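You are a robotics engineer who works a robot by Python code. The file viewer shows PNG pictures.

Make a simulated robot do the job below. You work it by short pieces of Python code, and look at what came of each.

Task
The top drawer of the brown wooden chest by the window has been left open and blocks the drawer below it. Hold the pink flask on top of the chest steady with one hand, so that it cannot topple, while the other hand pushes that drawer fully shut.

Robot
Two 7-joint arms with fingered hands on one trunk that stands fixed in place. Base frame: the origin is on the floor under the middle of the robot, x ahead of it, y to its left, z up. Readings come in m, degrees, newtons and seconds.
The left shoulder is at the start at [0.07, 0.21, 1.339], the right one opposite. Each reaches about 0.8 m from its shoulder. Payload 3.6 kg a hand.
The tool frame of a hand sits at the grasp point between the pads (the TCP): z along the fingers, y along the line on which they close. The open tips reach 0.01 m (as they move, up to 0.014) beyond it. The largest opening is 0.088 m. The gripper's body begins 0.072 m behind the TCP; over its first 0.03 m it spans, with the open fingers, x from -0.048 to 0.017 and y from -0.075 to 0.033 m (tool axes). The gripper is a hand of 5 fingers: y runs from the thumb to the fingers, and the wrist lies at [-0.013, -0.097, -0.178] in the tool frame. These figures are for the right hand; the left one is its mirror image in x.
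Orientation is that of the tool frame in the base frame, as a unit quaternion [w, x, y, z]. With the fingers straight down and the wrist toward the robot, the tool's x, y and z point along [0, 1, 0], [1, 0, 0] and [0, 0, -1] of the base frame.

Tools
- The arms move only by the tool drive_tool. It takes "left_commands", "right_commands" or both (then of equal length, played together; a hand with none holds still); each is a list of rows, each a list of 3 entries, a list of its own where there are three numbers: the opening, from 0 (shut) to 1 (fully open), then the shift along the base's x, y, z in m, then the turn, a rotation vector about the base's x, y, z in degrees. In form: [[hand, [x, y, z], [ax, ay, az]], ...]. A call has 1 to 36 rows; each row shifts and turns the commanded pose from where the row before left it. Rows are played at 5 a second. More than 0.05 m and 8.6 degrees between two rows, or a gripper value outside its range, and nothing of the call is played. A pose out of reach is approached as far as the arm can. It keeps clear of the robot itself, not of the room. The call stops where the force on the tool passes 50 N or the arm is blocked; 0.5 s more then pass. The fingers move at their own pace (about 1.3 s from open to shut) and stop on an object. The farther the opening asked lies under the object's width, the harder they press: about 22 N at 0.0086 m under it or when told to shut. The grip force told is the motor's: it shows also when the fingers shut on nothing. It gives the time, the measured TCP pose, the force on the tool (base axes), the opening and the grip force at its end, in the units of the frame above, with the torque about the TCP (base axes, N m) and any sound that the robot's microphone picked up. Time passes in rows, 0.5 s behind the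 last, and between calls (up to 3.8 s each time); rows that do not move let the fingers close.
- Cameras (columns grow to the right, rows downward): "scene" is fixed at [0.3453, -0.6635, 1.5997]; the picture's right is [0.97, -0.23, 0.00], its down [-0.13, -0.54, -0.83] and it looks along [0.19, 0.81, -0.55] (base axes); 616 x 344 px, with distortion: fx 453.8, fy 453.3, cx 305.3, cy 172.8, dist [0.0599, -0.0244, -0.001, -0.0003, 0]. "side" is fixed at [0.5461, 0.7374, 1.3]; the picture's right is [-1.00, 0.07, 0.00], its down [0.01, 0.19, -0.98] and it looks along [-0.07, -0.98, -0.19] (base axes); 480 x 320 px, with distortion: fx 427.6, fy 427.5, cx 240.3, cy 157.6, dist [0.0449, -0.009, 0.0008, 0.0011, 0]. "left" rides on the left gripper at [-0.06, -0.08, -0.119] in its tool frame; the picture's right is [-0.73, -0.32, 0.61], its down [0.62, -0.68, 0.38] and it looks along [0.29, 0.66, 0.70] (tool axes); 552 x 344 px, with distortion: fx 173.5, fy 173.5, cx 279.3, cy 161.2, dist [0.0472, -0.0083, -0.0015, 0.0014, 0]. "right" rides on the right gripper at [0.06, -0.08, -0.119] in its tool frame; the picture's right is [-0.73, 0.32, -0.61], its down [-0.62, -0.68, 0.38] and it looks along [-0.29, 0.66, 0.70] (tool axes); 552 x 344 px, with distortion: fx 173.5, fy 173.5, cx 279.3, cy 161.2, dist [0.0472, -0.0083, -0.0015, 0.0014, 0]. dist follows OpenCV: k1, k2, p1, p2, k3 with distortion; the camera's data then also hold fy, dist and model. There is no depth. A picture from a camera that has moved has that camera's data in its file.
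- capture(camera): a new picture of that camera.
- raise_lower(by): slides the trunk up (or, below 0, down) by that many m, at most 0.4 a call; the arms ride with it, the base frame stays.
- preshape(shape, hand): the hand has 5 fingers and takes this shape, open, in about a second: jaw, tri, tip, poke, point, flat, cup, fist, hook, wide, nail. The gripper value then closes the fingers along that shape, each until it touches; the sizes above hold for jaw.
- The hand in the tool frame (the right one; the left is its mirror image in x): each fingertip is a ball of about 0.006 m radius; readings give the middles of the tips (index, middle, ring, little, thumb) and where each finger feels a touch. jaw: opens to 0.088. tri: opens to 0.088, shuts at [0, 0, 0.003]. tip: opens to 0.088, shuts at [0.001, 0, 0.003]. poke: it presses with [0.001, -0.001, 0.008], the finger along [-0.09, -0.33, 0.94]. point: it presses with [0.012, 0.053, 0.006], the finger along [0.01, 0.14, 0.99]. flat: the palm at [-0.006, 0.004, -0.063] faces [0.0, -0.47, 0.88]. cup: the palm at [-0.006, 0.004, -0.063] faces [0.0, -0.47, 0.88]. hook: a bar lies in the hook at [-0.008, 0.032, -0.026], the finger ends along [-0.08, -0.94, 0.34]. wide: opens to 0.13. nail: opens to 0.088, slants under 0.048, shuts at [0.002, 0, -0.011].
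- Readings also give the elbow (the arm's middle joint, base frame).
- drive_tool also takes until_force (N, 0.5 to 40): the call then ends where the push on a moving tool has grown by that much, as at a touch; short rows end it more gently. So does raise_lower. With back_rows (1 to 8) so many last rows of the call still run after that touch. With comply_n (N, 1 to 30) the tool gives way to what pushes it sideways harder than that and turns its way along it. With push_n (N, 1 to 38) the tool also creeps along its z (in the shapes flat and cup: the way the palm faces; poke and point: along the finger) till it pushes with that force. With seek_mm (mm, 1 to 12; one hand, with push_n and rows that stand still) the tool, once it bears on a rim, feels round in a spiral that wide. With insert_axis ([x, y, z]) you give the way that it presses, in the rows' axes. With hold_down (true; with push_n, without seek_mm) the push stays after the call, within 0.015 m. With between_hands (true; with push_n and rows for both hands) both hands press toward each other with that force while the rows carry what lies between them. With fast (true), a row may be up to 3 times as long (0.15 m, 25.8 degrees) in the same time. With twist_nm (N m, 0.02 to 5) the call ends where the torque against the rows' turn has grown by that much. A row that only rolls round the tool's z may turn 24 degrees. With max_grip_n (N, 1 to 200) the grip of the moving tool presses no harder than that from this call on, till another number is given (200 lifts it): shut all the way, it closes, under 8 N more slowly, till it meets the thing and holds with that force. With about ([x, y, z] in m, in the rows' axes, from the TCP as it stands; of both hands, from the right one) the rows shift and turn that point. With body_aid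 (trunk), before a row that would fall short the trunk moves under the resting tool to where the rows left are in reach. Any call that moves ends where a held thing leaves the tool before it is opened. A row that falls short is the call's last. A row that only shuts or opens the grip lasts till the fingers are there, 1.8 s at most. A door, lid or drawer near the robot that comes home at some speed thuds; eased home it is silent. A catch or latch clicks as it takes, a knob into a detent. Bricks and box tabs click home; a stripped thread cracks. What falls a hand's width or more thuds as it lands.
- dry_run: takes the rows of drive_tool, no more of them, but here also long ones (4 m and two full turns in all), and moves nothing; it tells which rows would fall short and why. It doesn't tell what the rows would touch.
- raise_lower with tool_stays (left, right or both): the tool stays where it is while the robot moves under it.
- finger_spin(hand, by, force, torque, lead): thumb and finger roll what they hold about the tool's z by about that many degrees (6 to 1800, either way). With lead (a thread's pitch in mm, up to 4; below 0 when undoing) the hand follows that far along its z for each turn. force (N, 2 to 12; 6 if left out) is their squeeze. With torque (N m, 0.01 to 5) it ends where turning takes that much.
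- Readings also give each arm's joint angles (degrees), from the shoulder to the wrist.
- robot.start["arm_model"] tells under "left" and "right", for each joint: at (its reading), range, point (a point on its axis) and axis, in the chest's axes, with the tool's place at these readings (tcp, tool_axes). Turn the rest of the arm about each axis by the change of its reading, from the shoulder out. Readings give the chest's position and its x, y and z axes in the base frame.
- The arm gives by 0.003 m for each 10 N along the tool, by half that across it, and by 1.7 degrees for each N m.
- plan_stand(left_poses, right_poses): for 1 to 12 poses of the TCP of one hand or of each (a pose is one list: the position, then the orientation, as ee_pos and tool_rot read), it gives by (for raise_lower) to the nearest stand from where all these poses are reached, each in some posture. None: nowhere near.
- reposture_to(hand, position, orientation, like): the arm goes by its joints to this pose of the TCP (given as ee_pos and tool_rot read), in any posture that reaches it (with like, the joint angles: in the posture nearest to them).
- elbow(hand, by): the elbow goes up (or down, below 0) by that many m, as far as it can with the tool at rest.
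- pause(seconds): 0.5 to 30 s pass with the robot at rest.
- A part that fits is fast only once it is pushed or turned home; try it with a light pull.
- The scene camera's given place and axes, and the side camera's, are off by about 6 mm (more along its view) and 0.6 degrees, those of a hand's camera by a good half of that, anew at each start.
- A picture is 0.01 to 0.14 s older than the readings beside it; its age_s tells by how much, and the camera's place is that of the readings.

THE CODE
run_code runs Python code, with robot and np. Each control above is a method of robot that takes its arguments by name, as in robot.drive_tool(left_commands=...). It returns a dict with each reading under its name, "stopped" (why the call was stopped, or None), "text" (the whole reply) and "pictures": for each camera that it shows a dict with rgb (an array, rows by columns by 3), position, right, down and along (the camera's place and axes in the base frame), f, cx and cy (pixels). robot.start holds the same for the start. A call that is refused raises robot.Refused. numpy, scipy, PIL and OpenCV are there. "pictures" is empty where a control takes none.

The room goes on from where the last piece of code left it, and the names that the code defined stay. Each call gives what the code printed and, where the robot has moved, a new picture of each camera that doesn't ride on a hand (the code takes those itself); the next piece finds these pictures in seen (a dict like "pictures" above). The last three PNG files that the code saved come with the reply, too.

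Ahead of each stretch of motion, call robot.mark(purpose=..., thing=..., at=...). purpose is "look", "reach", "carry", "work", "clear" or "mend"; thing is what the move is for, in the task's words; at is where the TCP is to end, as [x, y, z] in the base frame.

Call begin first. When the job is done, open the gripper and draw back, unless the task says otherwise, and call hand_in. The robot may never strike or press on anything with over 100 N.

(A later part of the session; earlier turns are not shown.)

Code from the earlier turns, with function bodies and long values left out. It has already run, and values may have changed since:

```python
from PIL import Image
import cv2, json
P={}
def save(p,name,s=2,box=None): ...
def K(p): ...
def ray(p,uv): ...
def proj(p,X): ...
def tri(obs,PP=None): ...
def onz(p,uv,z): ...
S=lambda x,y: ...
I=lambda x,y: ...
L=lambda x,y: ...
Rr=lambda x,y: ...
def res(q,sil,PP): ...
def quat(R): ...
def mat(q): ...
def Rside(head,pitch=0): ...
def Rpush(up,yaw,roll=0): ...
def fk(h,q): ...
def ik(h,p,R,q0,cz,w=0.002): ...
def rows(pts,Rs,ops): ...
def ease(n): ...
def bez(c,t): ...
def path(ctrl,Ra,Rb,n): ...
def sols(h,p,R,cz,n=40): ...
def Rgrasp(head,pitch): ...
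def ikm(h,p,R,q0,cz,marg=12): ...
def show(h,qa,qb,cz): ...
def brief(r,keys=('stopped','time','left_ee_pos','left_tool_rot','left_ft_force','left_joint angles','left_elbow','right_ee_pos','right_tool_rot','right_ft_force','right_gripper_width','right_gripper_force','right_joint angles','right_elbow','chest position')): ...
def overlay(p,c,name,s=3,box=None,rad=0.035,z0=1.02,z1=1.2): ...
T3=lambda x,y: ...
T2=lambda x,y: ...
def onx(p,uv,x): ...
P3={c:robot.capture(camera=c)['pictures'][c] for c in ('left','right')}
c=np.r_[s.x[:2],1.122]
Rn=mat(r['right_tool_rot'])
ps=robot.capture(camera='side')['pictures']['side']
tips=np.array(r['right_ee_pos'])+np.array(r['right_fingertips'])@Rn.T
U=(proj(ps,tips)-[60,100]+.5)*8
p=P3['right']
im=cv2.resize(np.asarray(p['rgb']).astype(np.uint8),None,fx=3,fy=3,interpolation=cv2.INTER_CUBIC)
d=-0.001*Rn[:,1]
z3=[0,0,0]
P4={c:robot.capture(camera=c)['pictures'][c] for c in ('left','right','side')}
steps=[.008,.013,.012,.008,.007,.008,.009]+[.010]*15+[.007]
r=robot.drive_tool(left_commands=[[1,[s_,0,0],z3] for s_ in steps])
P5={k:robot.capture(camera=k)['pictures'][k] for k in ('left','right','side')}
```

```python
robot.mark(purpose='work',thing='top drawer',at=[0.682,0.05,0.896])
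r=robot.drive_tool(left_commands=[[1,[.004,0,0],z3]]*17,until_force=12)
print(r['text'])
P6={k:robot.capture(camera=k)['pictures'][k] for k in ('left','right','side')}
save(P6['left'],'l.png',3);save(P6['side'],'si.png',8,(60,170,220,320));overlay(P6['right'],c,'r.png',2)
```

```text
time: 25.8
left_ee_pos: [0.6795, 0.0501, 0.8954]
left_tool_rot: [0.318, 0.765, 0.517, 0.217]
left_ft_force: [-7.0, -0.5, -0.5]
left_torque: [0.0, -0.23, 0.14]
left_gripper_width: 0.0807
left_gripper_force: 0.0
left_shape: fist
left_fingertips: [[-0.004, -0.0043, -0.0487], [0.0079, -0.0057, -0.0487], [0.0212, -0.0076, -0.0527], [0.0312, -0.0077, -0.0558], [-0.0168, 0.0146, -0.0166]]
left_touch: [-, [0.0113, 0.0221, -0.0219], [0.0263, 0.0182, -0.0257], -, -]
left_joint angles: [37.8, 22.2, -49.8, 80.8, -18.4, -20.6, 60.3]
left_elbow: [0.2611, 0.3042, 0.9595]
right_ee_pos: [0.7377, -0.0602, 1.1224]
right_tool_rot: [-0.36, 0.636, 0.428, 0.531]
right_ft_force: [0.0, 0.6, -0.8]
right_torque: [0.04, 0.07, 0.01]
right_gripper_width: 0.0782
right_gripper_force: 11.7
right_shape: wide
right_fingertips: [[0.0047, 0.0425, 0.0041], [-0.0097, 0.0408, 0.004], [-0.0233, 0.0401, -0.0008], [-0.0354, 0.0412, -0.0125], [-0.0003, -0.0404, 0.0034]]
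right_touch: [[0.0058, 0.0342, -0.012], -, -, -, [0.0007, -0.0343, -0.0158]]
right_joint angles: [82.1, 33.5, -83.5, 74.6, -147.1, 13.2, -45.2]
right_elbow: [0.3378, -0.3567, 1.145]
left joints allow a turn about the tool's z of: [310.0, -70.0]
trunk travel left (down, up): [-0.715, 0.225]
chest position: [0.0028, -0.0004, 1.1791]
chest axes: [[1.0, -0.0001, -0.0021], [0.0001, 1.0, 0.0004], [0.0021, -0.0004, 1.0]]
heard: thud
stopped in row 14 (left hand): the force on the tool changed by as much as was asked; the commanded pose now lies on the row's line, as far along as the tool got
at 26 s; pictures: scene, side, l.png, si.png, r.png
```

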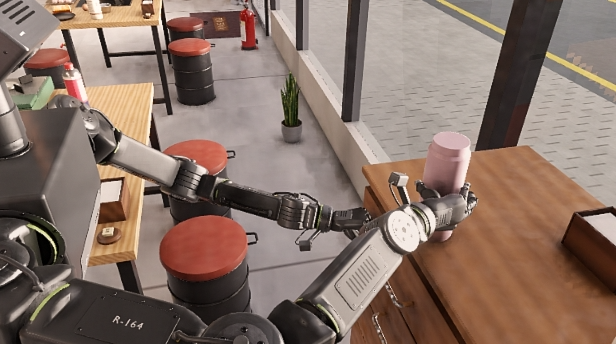

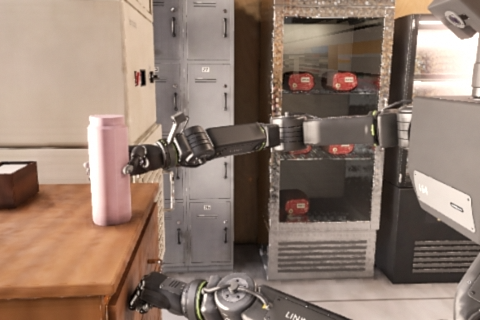

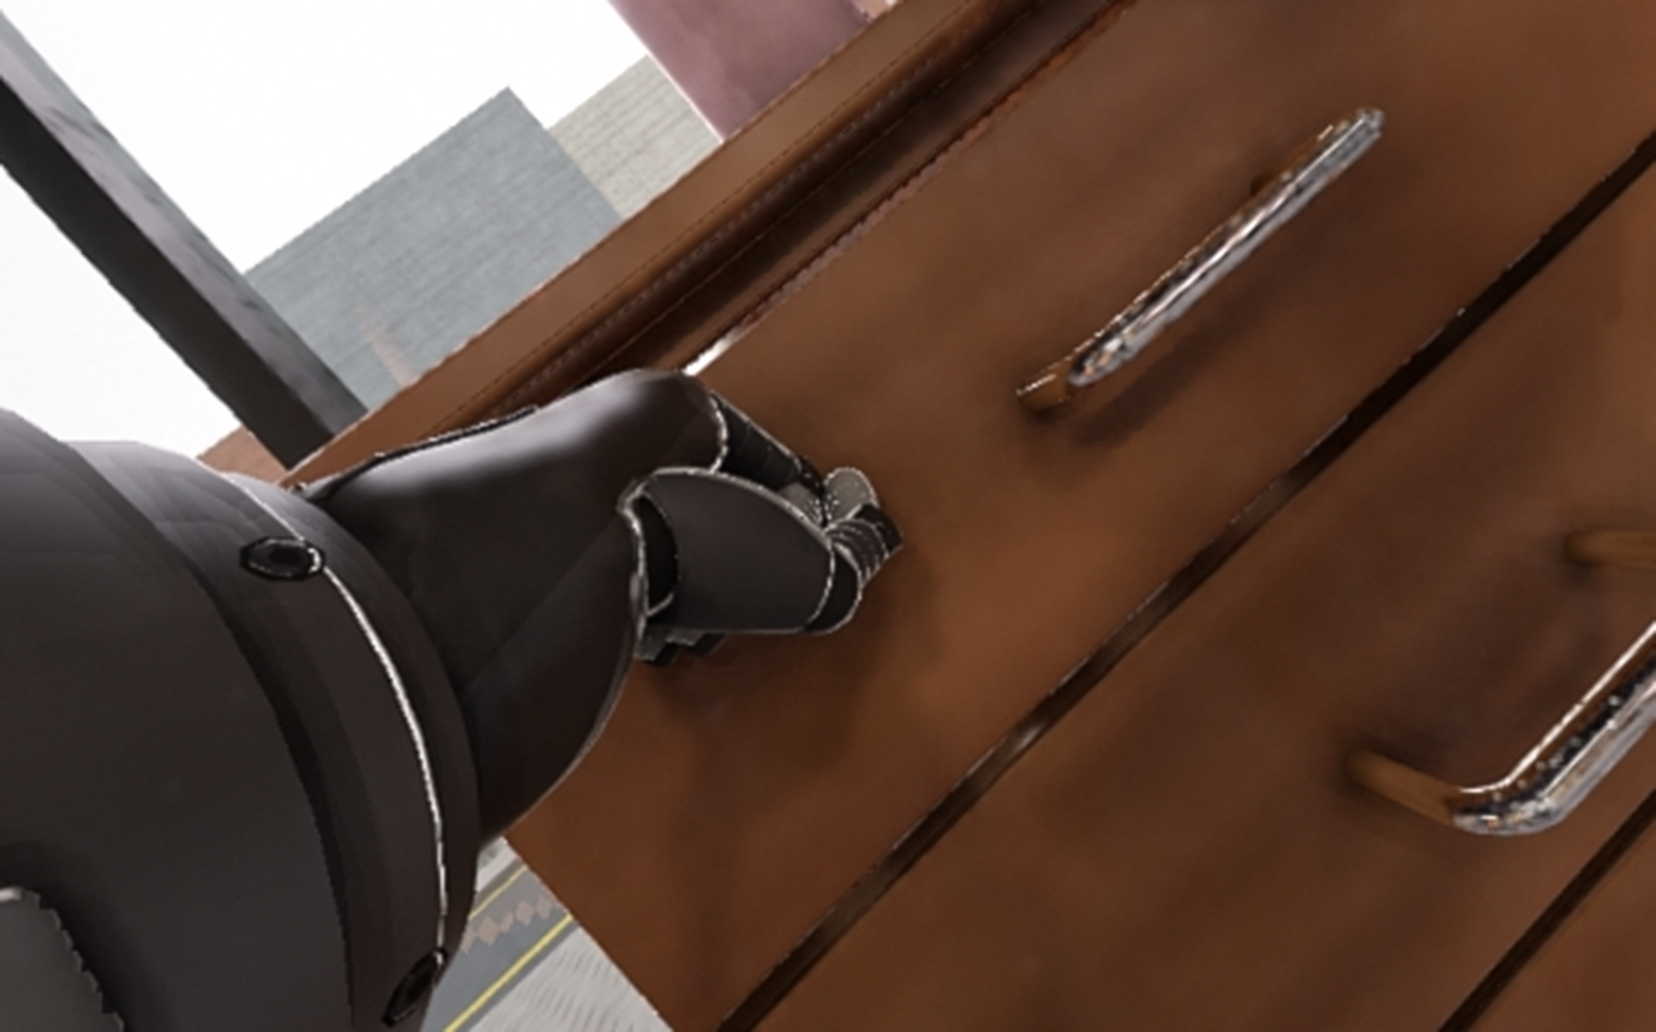

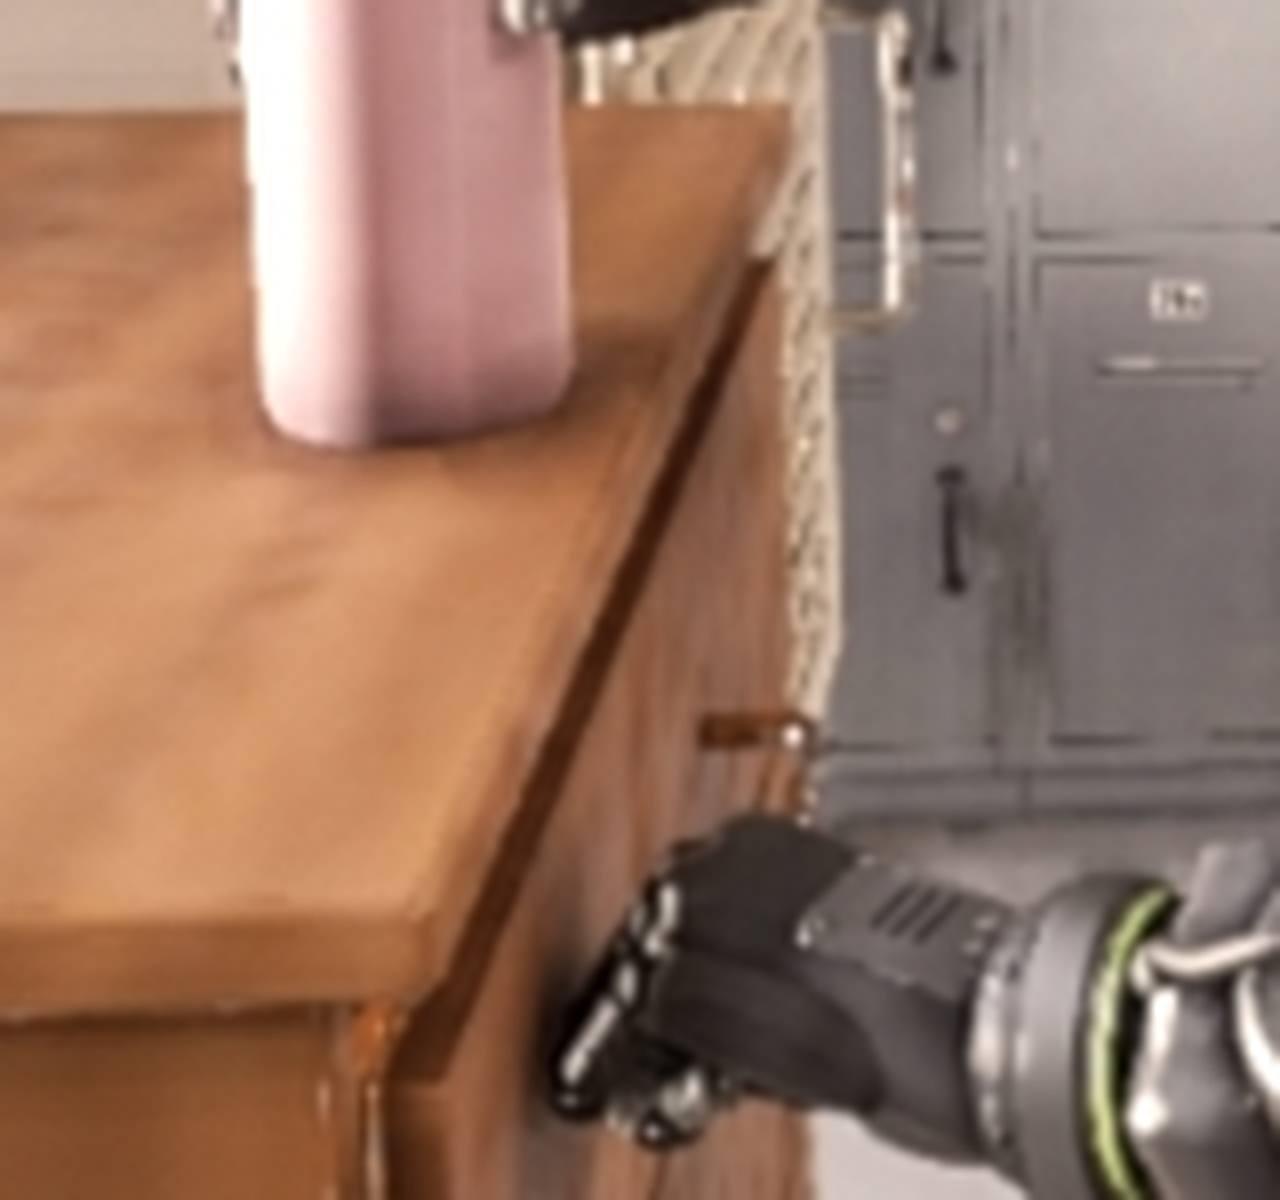

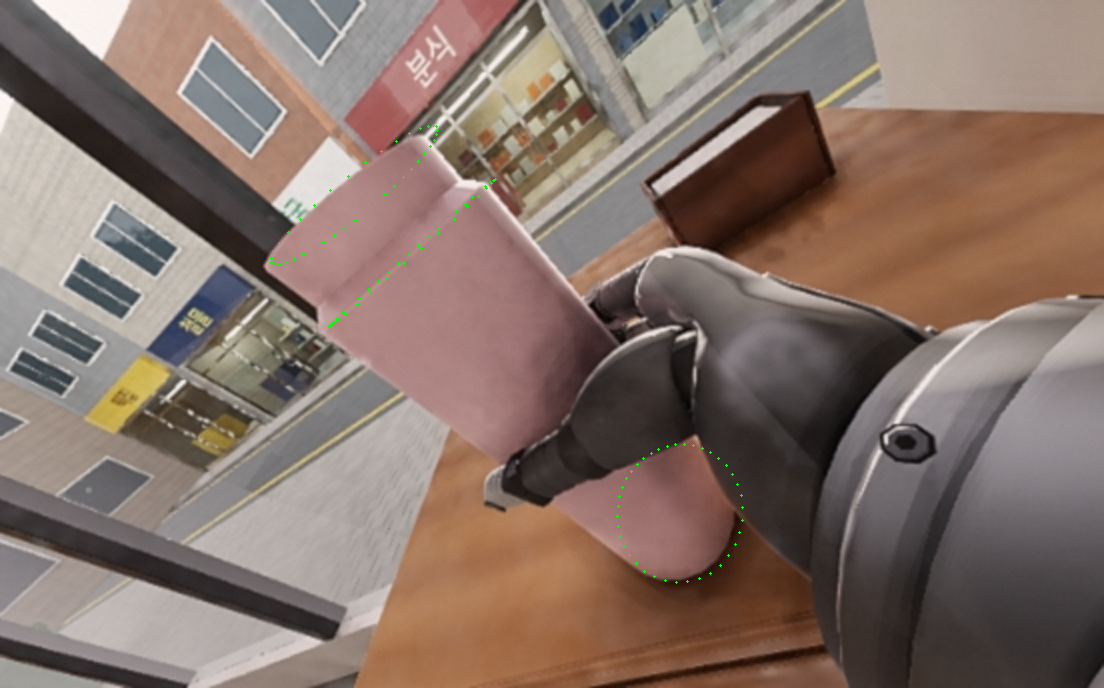

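```python
def ony(p,uv,y):
    o,d=ray(p,uv);return o+d*(y-o[1])/d[1]
print('2nd root L',tri({'a':T2(826,470),'b':T3(1365,765)},{'a':P5['left'],'b':P6['left']}))
print('2nd root R',tri({'a':T2(940,357),'b':T3(1580,547)},{'a':P5['left'],'b':P6['left']}))
print('top root L',ony(P6['left'],T3(1038,398),-.032),'2nd',ony(P6['left'],T3(1365,765),-.032))
print('top root R',ony(P6['left'],T3(1265,187),-.130),'2nd',ony(P6['left'],T3(1580,547),-.130))
save(robot.capture(camera='scene')['pictures']['scene'],'sc.png',8,(330,150,490,344))
```

```text
2nd root L (array([ 0.685, -0.033,  0.746]), [0.0005, 0.0005])
2nd root R (array([ 0.686, -0.134,  0.746]), [0.0004, 0.0004])
top root L [ 0.683 -0.032  0.898] 2nd [ 0.683 -0.032  0.748]
top root R [ 0.682 -0.13   0.9  ] 2nd [ 0.682 -0.13   0.75 ]
at 26 s; pictures: sc.png
```

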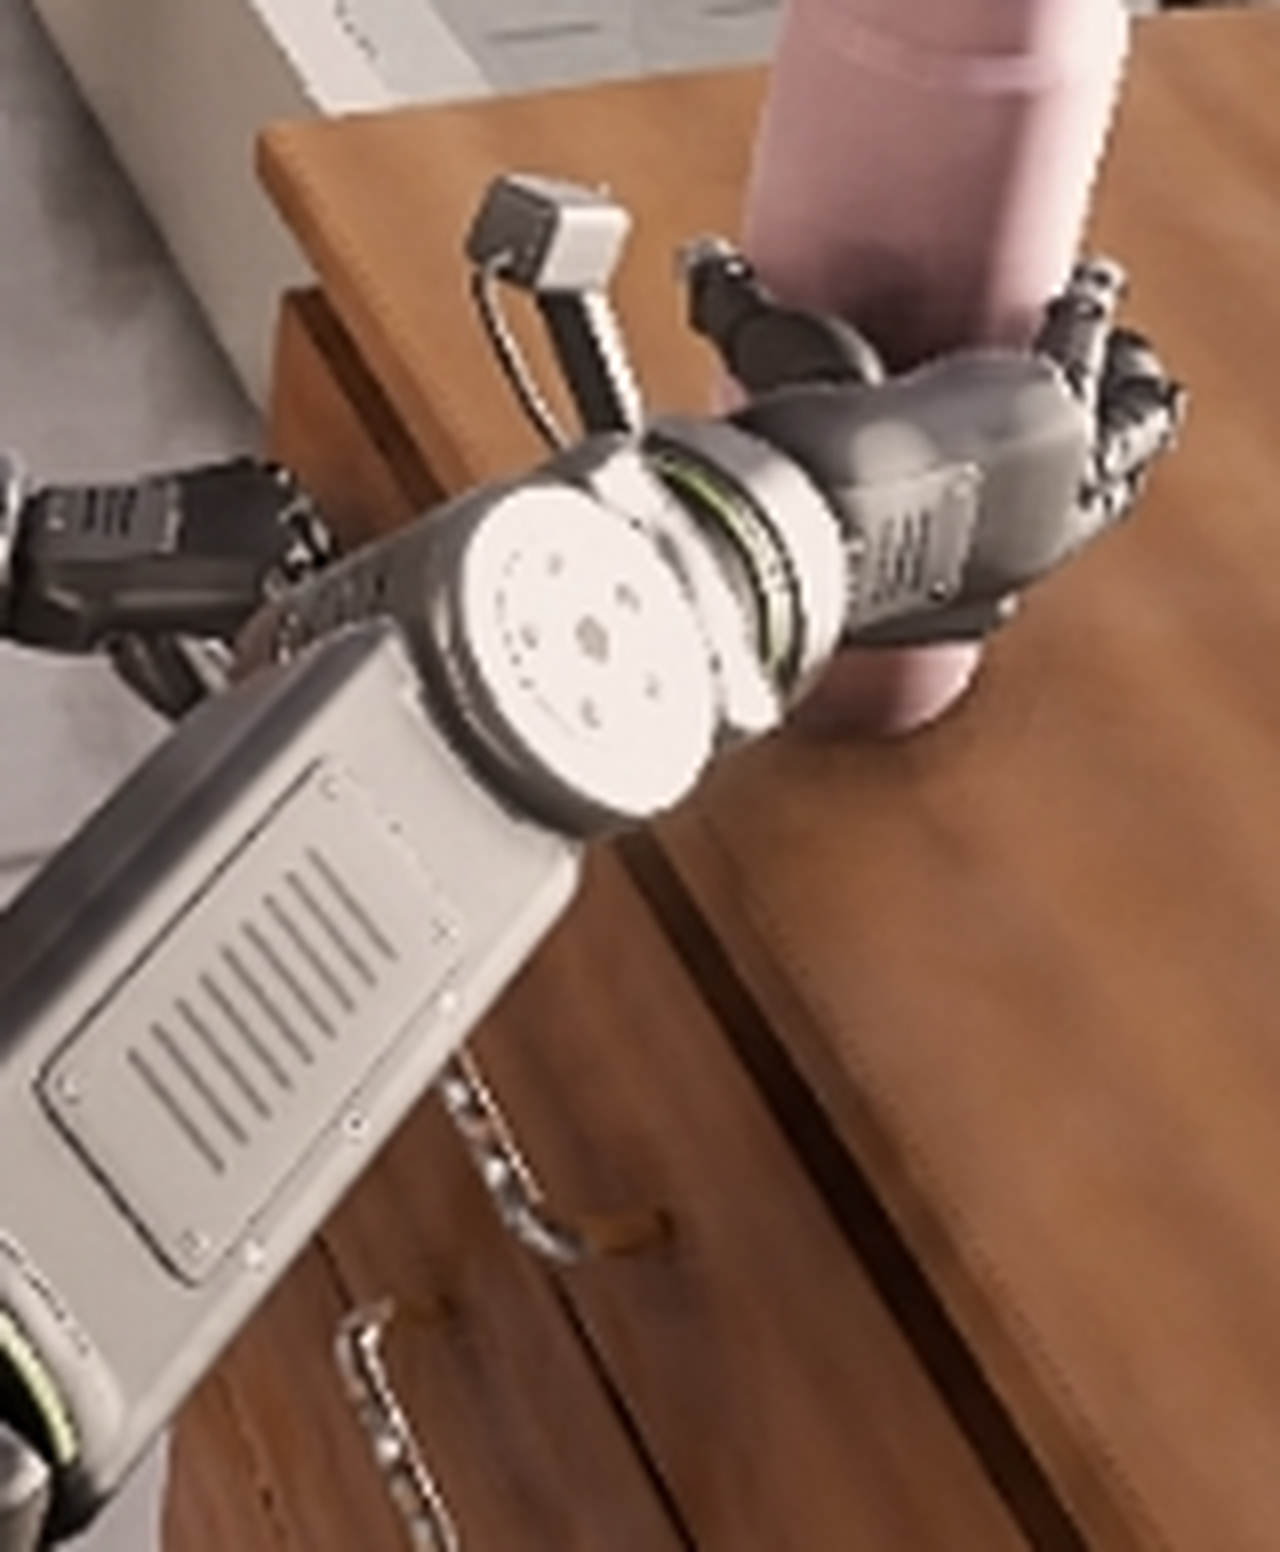

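```python
pL=np.array(r['left_ee_pos']);RL=mat(r['left_tool_rot'])
eL=pL+[-.16,.03,0]
robot.mark(purpose='clear',thing='top drawer',at=[float(v) for v in eL])
pts,Rs=path([pL,pL+[-.08,0,0],eL],RL,RL,8)
r=robot.drive_tool(left_commands=rows(pts,Rs,[1]*9))
print(r['text'])
P7={k:robot.capture(camera=k)['pictures'][k] for k in ('left','right','side')}
save(P7['left'],'l.png',3);save(P7['side'],'si.png',8,(60,170,220,320))
pR=np.array(r['right_ee_pos']);RR=mat(r['right_tool_rot'])
eR=pR-0.13*RR[:,2]+[-.06,-.02,.02]
pts,Rs=path([pR,pR-0.11*RR[:,2],eR],RR,RR,9)
rowsOut=[[0.68,z3,z3],[0.8,z3,z3],[0.95,z3,z3],[1,z3,z3]]+rows(pts,Rs,[1]*10)
print(robot.dry_run(right_commands=rowsOut)['text'])
```

```text
time: 27.9
left_ee_pos: [0.5228, 0.0798, 0.8946]
left_tool_rot: [0.317, 0.765, 0.517, 0.216]
left_ft_force: [-0.1, 0.2, 0.0]
left_torque: [-0.02, 0.01, 0.03]
left_gripper_width: 0.0807
left_gripper_force: 0.0
left_shape: fist
left_fingertips: [[-0.004, -0.0043, -0.0487], [0.0081, -0.0059, -0.0473], [0.0212, -0.0076, -0.0527], [0.0312, -0.0077, -0.0558], [-0.0168, 0.0146, -0.0166]]
left_joint angles: [13.4, 37.7, -44.2, 118.0, -25.7, -33.5, 62.0]
left_elbow: [0.1491, 0.3839, 0.9343]
right_ee_pos: [0.738, -0.0598, 1.1222]
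right_tool_rot: [-0.36, 0.636, 0.428, 0.532]
right_ft_force: [-0.7, -0.6, 0.3]
right_torque: [0.03, 0.02, 0.01]
right_gripper_width: 0.0782
right_gripper_force: 12.3
right_shape: wide
right_fingertips: [[0.0047, 0.0425, 0.0041], [-0.0097, 0.0408, 0.004], [-0.0233, 0.0401, -0.0008], [-0.0354, 0.0412, -0.0125], [0.0001, -0.0395, 0.0045]]
right_touch: [[0.006, 0.034, -0.0105], -, -, -, [0.0007, -0.0331, -0.016]]
right_joint angles: [82.1, 33.6, -83.4, 74.8, -147.2, 13.3, -45.2]
right_elbow: [0.3407, -0.3557, 1.1455]
left joints allow a turn about the tool's z of: [270.0, -80.0]
trunk travel left (down, up): [-0.715, 0.225]
chest position: [0.0036, 0.0001, 1.1789]
chest axes: [[1.0, 0.0, -0.0028], [0.0, 1.0, 0.0], [0.0028, 0.0, 1.0]]
every row is in reach
right fingertips at the last pose, as now bent (base frame): [[0.672, -0.211, 1.169], [0.669, -0.212, 1.155], [0.666, -0.218, 1.142], [0.662, -0.231, 1.132], [0.595, -0.18, 1.164]]
at 28 s; pictures: scene, side, l.png, si.png
```

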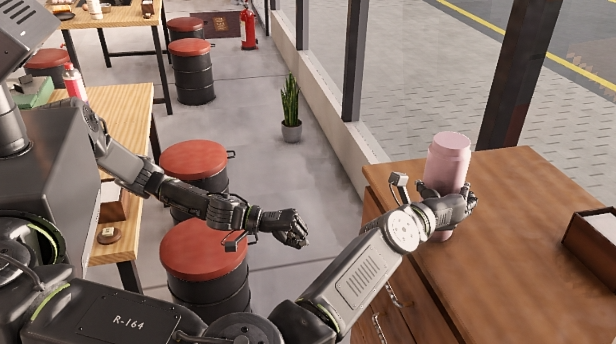

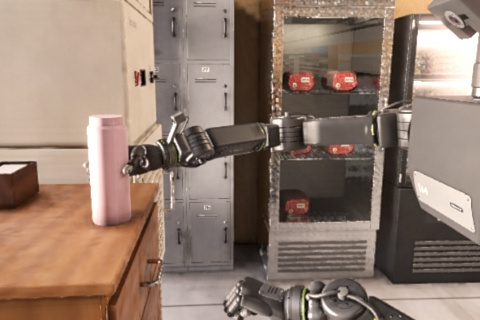

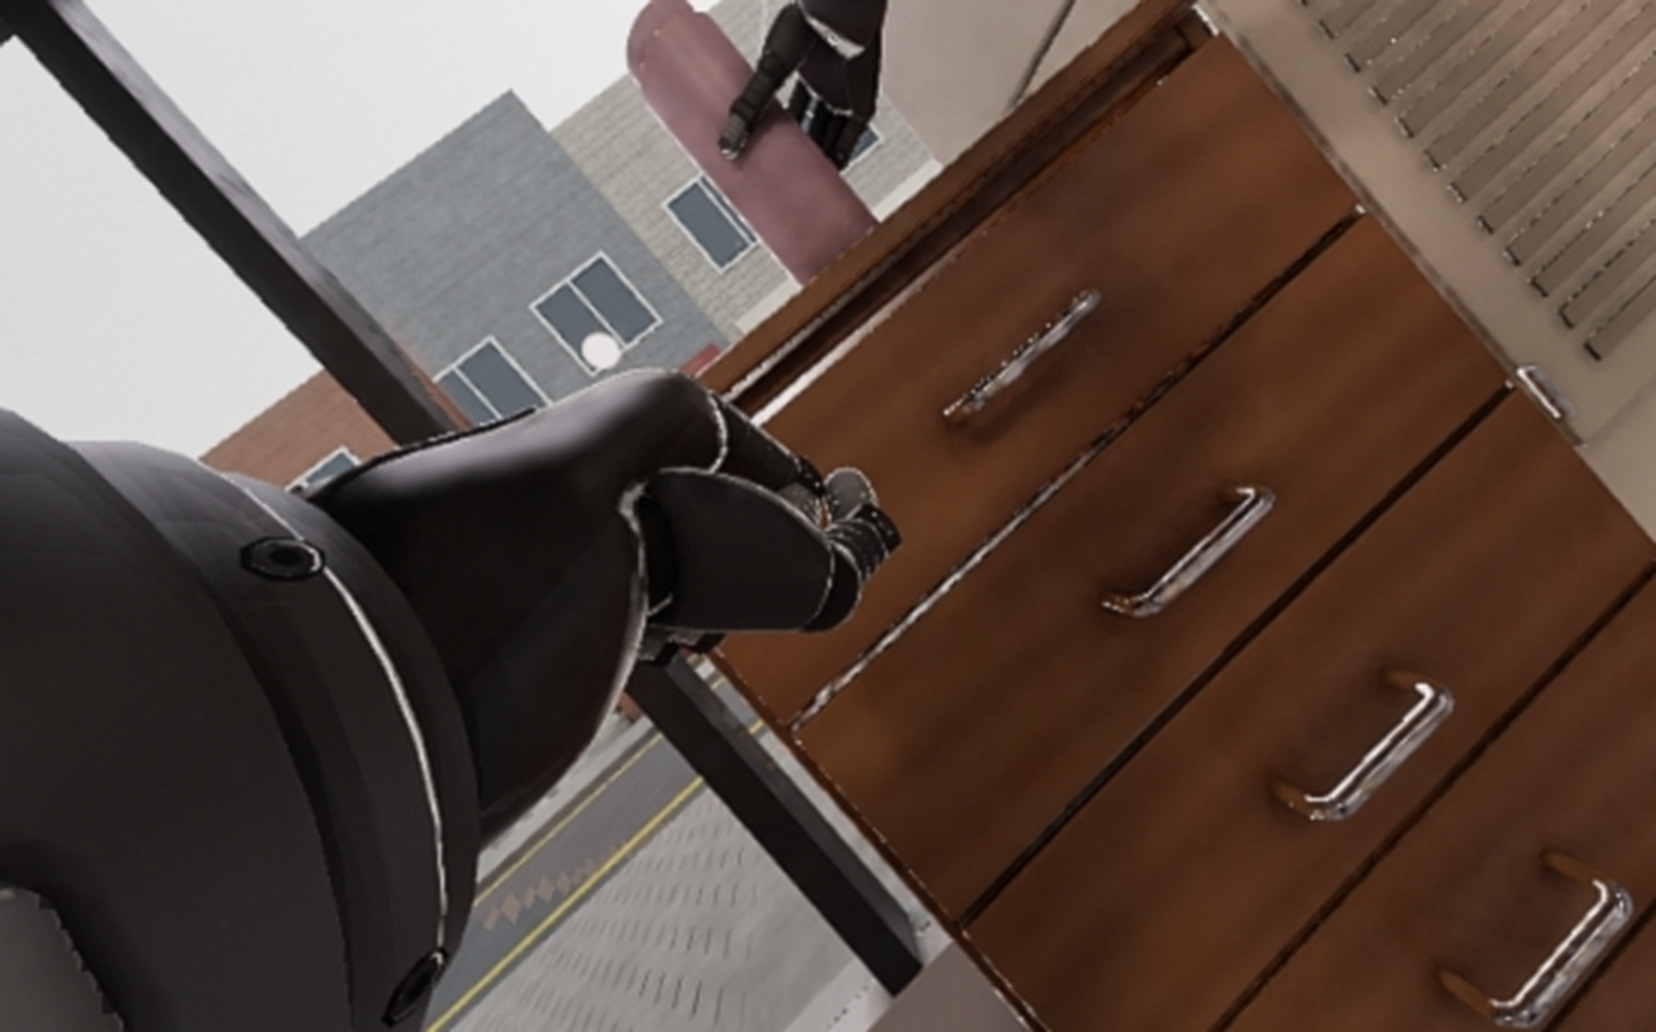

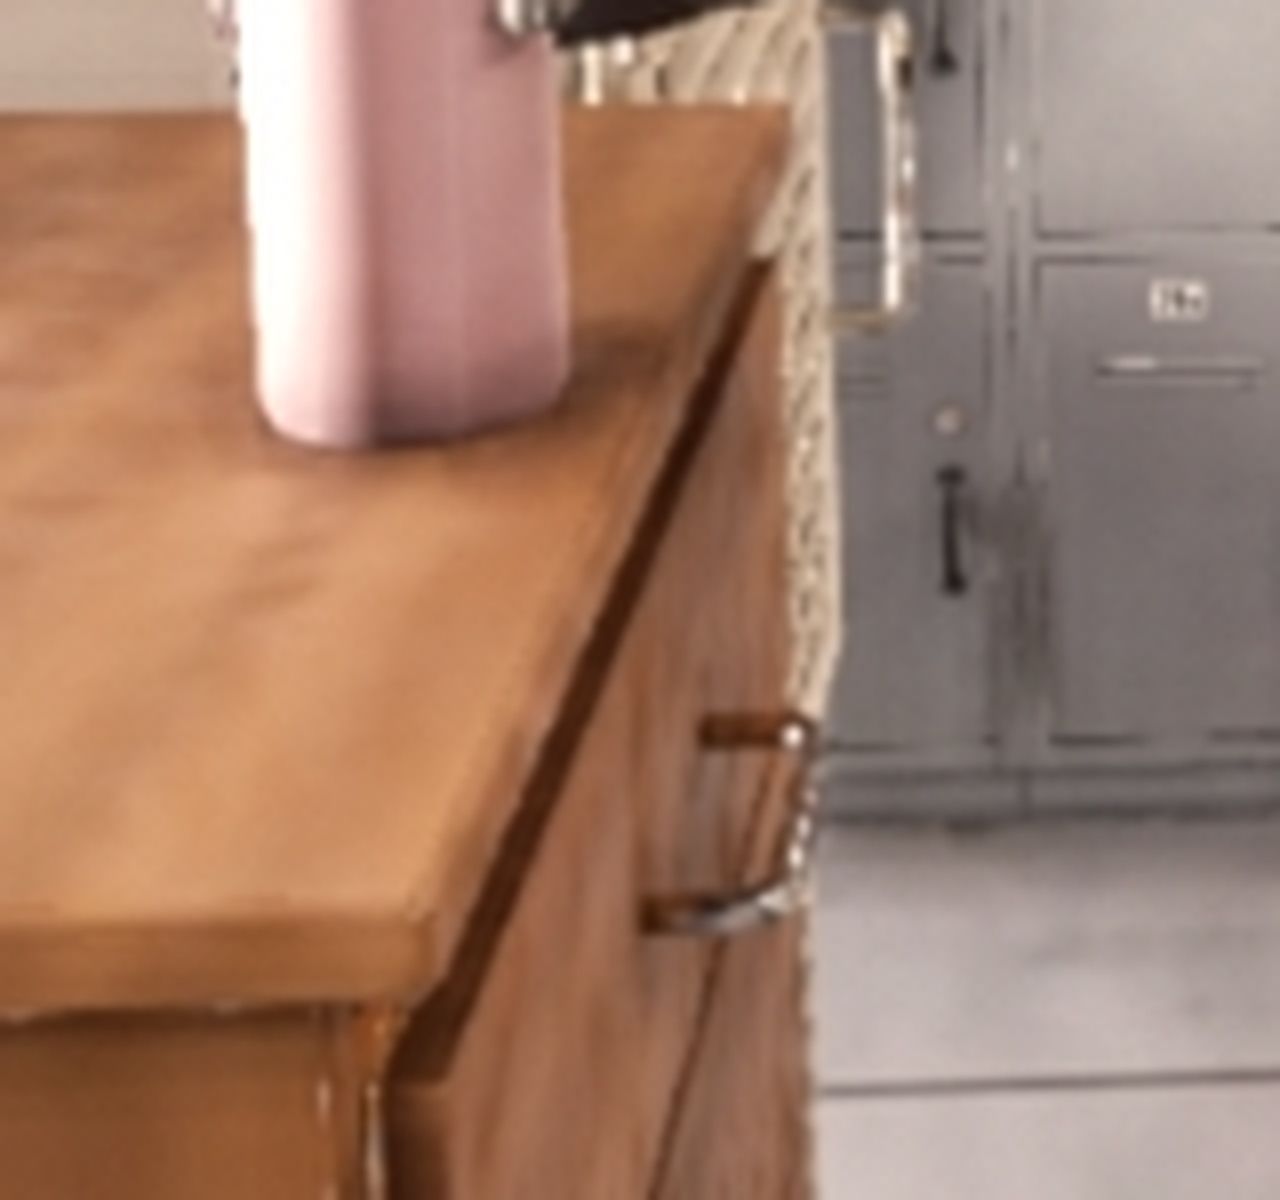

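```python
robot.mark(purpose='clear',thing='pink flask',at=[float(v) for v in eR])
r=robot.drive_tool(right_commands=rowsOut)
print(r['text'])
P8={k:robot.capture(camera=k)['pictures'][k] for k in ('left','right','side','scene')}
overlay(P8['right'],c,'r.png',2);save(P8['left'],'l.png',2)
a=np.asarray(P['side']['rgb'])[100:320,0:200];b=np.asarray(P8['side']['rgb'])[100:320,0:200]
save({'rgb':np.concatenate([a,b],1)},'si.png',4)
```

```text
time: 34.9
left_ee_pos: [0.5227, 0.0794, 0.8946]
left_tool_rot: [0.317, 0.765, 0.517, 0.216]
left_ft_force: [0.1, 0.1, 0.6]
left_torque: [0.02, 0.02, -0.01]
left_gripper_width: 0.0807
left_gripper_force: 0.1
left_shape: fist
left_fingertips: [[-0.004, -0.0043, -0.0487], [0.0081, -0.0059, -0.0473], [0.0212, -0.0076, -0.0527], [0.0312, -0.0077, -0.0558], [-0.0168, 0.0146, -0.0166]]
left_joint angles: [13.5, 37.7, -44.3, 117.8, -25.6, -33.4, 62.0]
left_elbow: [0.1491, 0.3839, 0.9343]
right_ee_pos: [0.6297, -0.1996, 1.1647]
right_tool_rot: [-0.358, 0.637, 0.429, 0.532]
right_ft_force: [0.9, 0.4, 0.8]
right_torque: [0.01, -0.03, -0.01]
right_gripper_width: 0.1298
right_gripper_force: 0.1
right_shape: wide
right_fingertips: [[0.005, 0.0701, -0.0115], [-0.0092, 0.0709, -0.0108], [-0.0239, 0.0712, -0.0138], [-0.0386, 0.064, -0.0302], [0.0002, -0.0711, -0.0123]]
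right_joint angles: [95.2, 65.8, -95.4, 103.1, -131.9, 9.6, -51.9]
right_elbow: [0.2235, -0.4801, 1.1914]
right joints allow a turn about the tool's z of: [110.0, -110.0]
trunk travel left (down, up): [-0.715, 0.225]
chest position: [0.0026, -0.0005, 1.1797]
chest axes: [[1.0, 0.0, -0.0022], [0.0, 1.0, 0.0006], [0.0022, -0.0006, 1.0]]
at 35 s; pictures: scene, side, r.png, l.png, si.png
```

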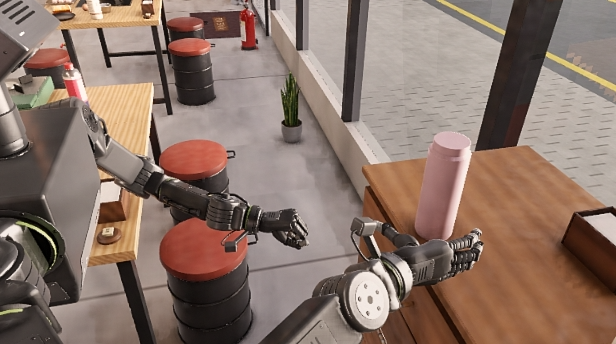

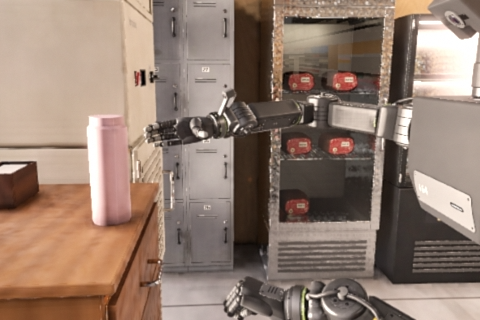

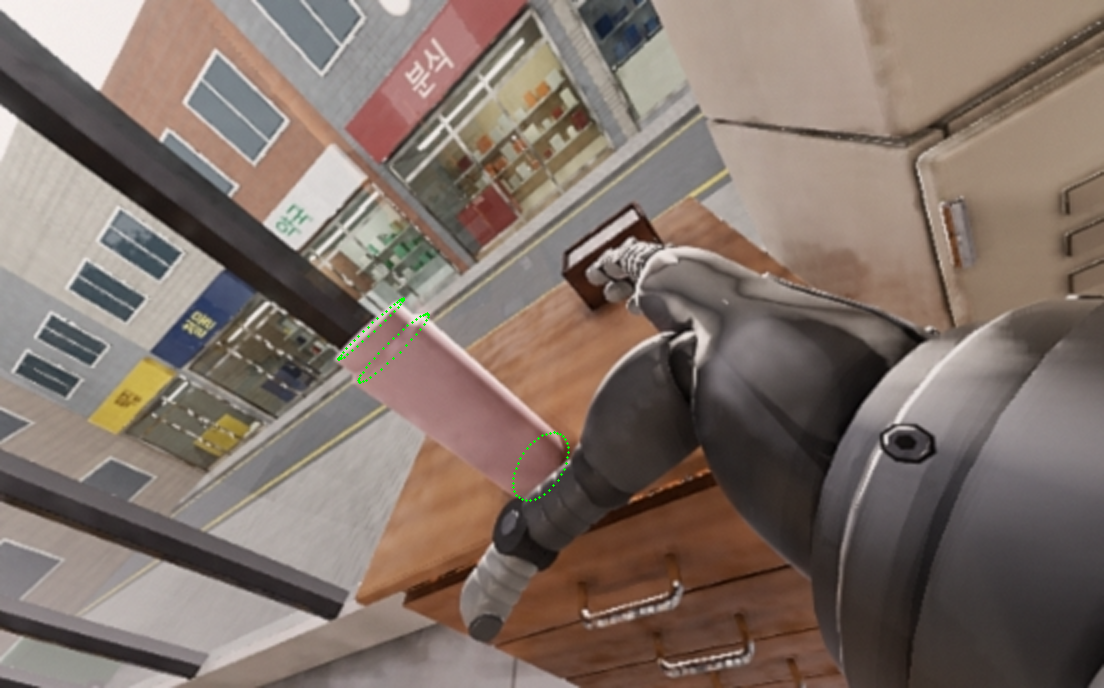

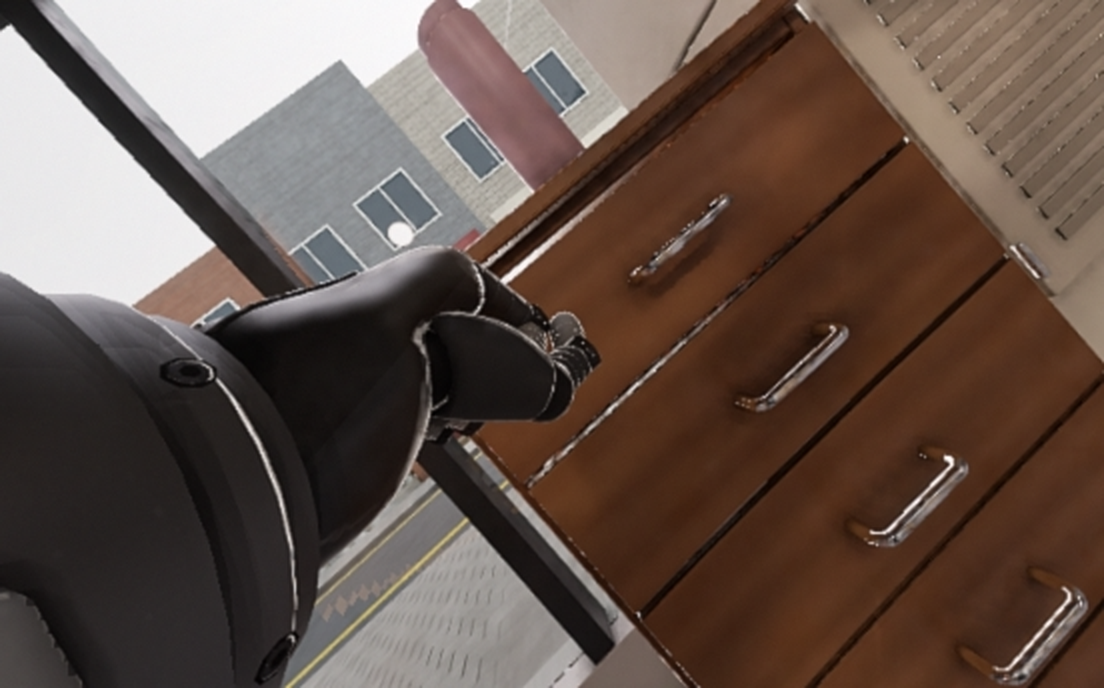

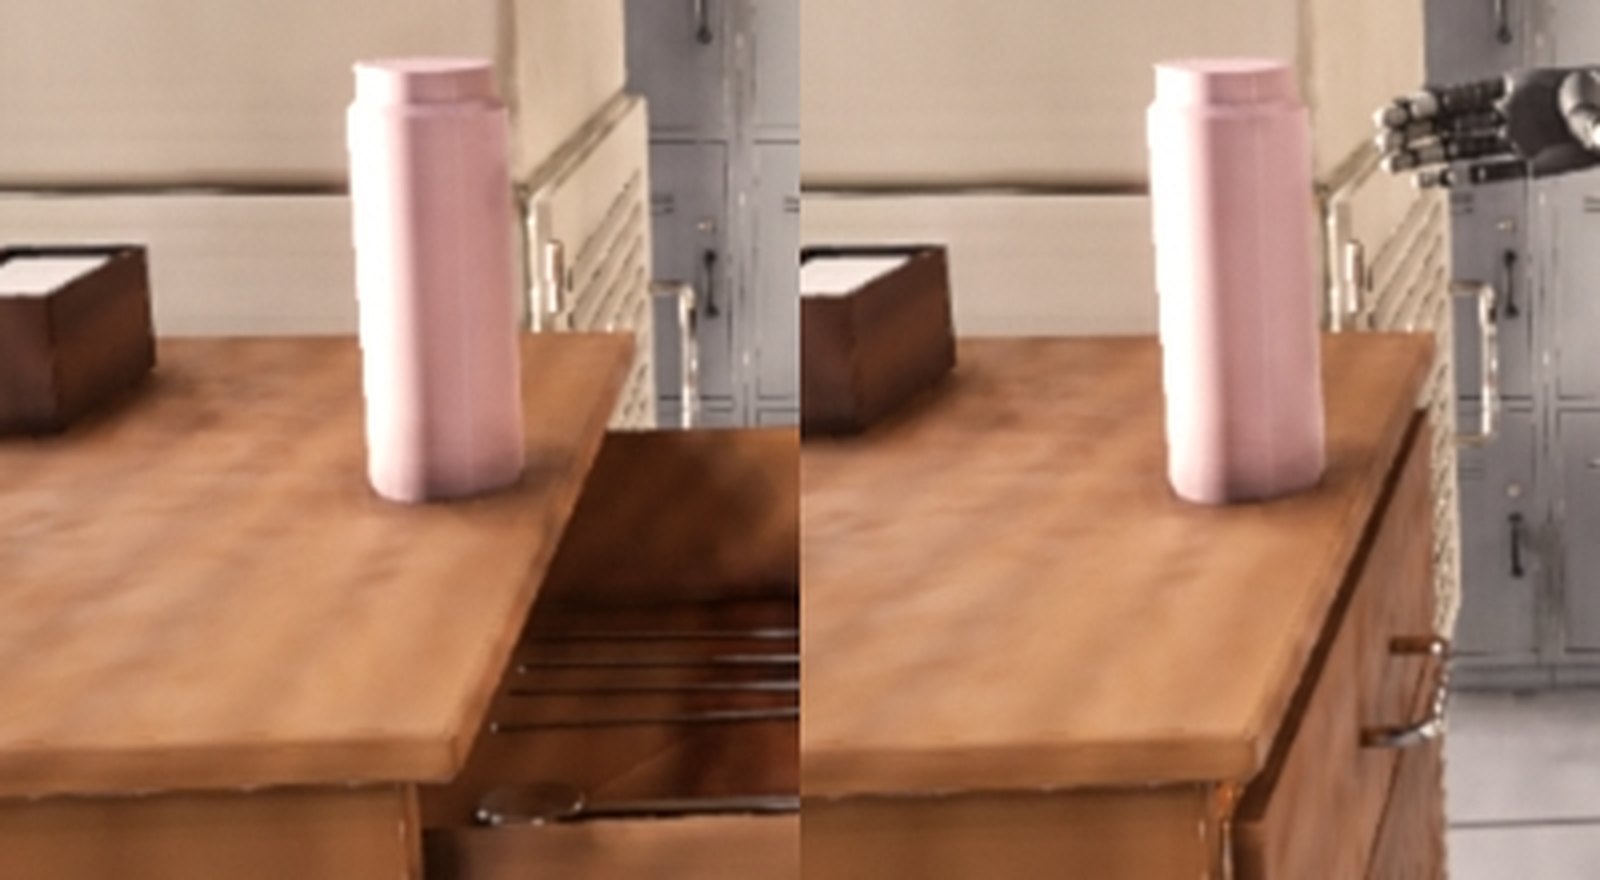

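Request:
hand_in()

```text
Handed in.
```

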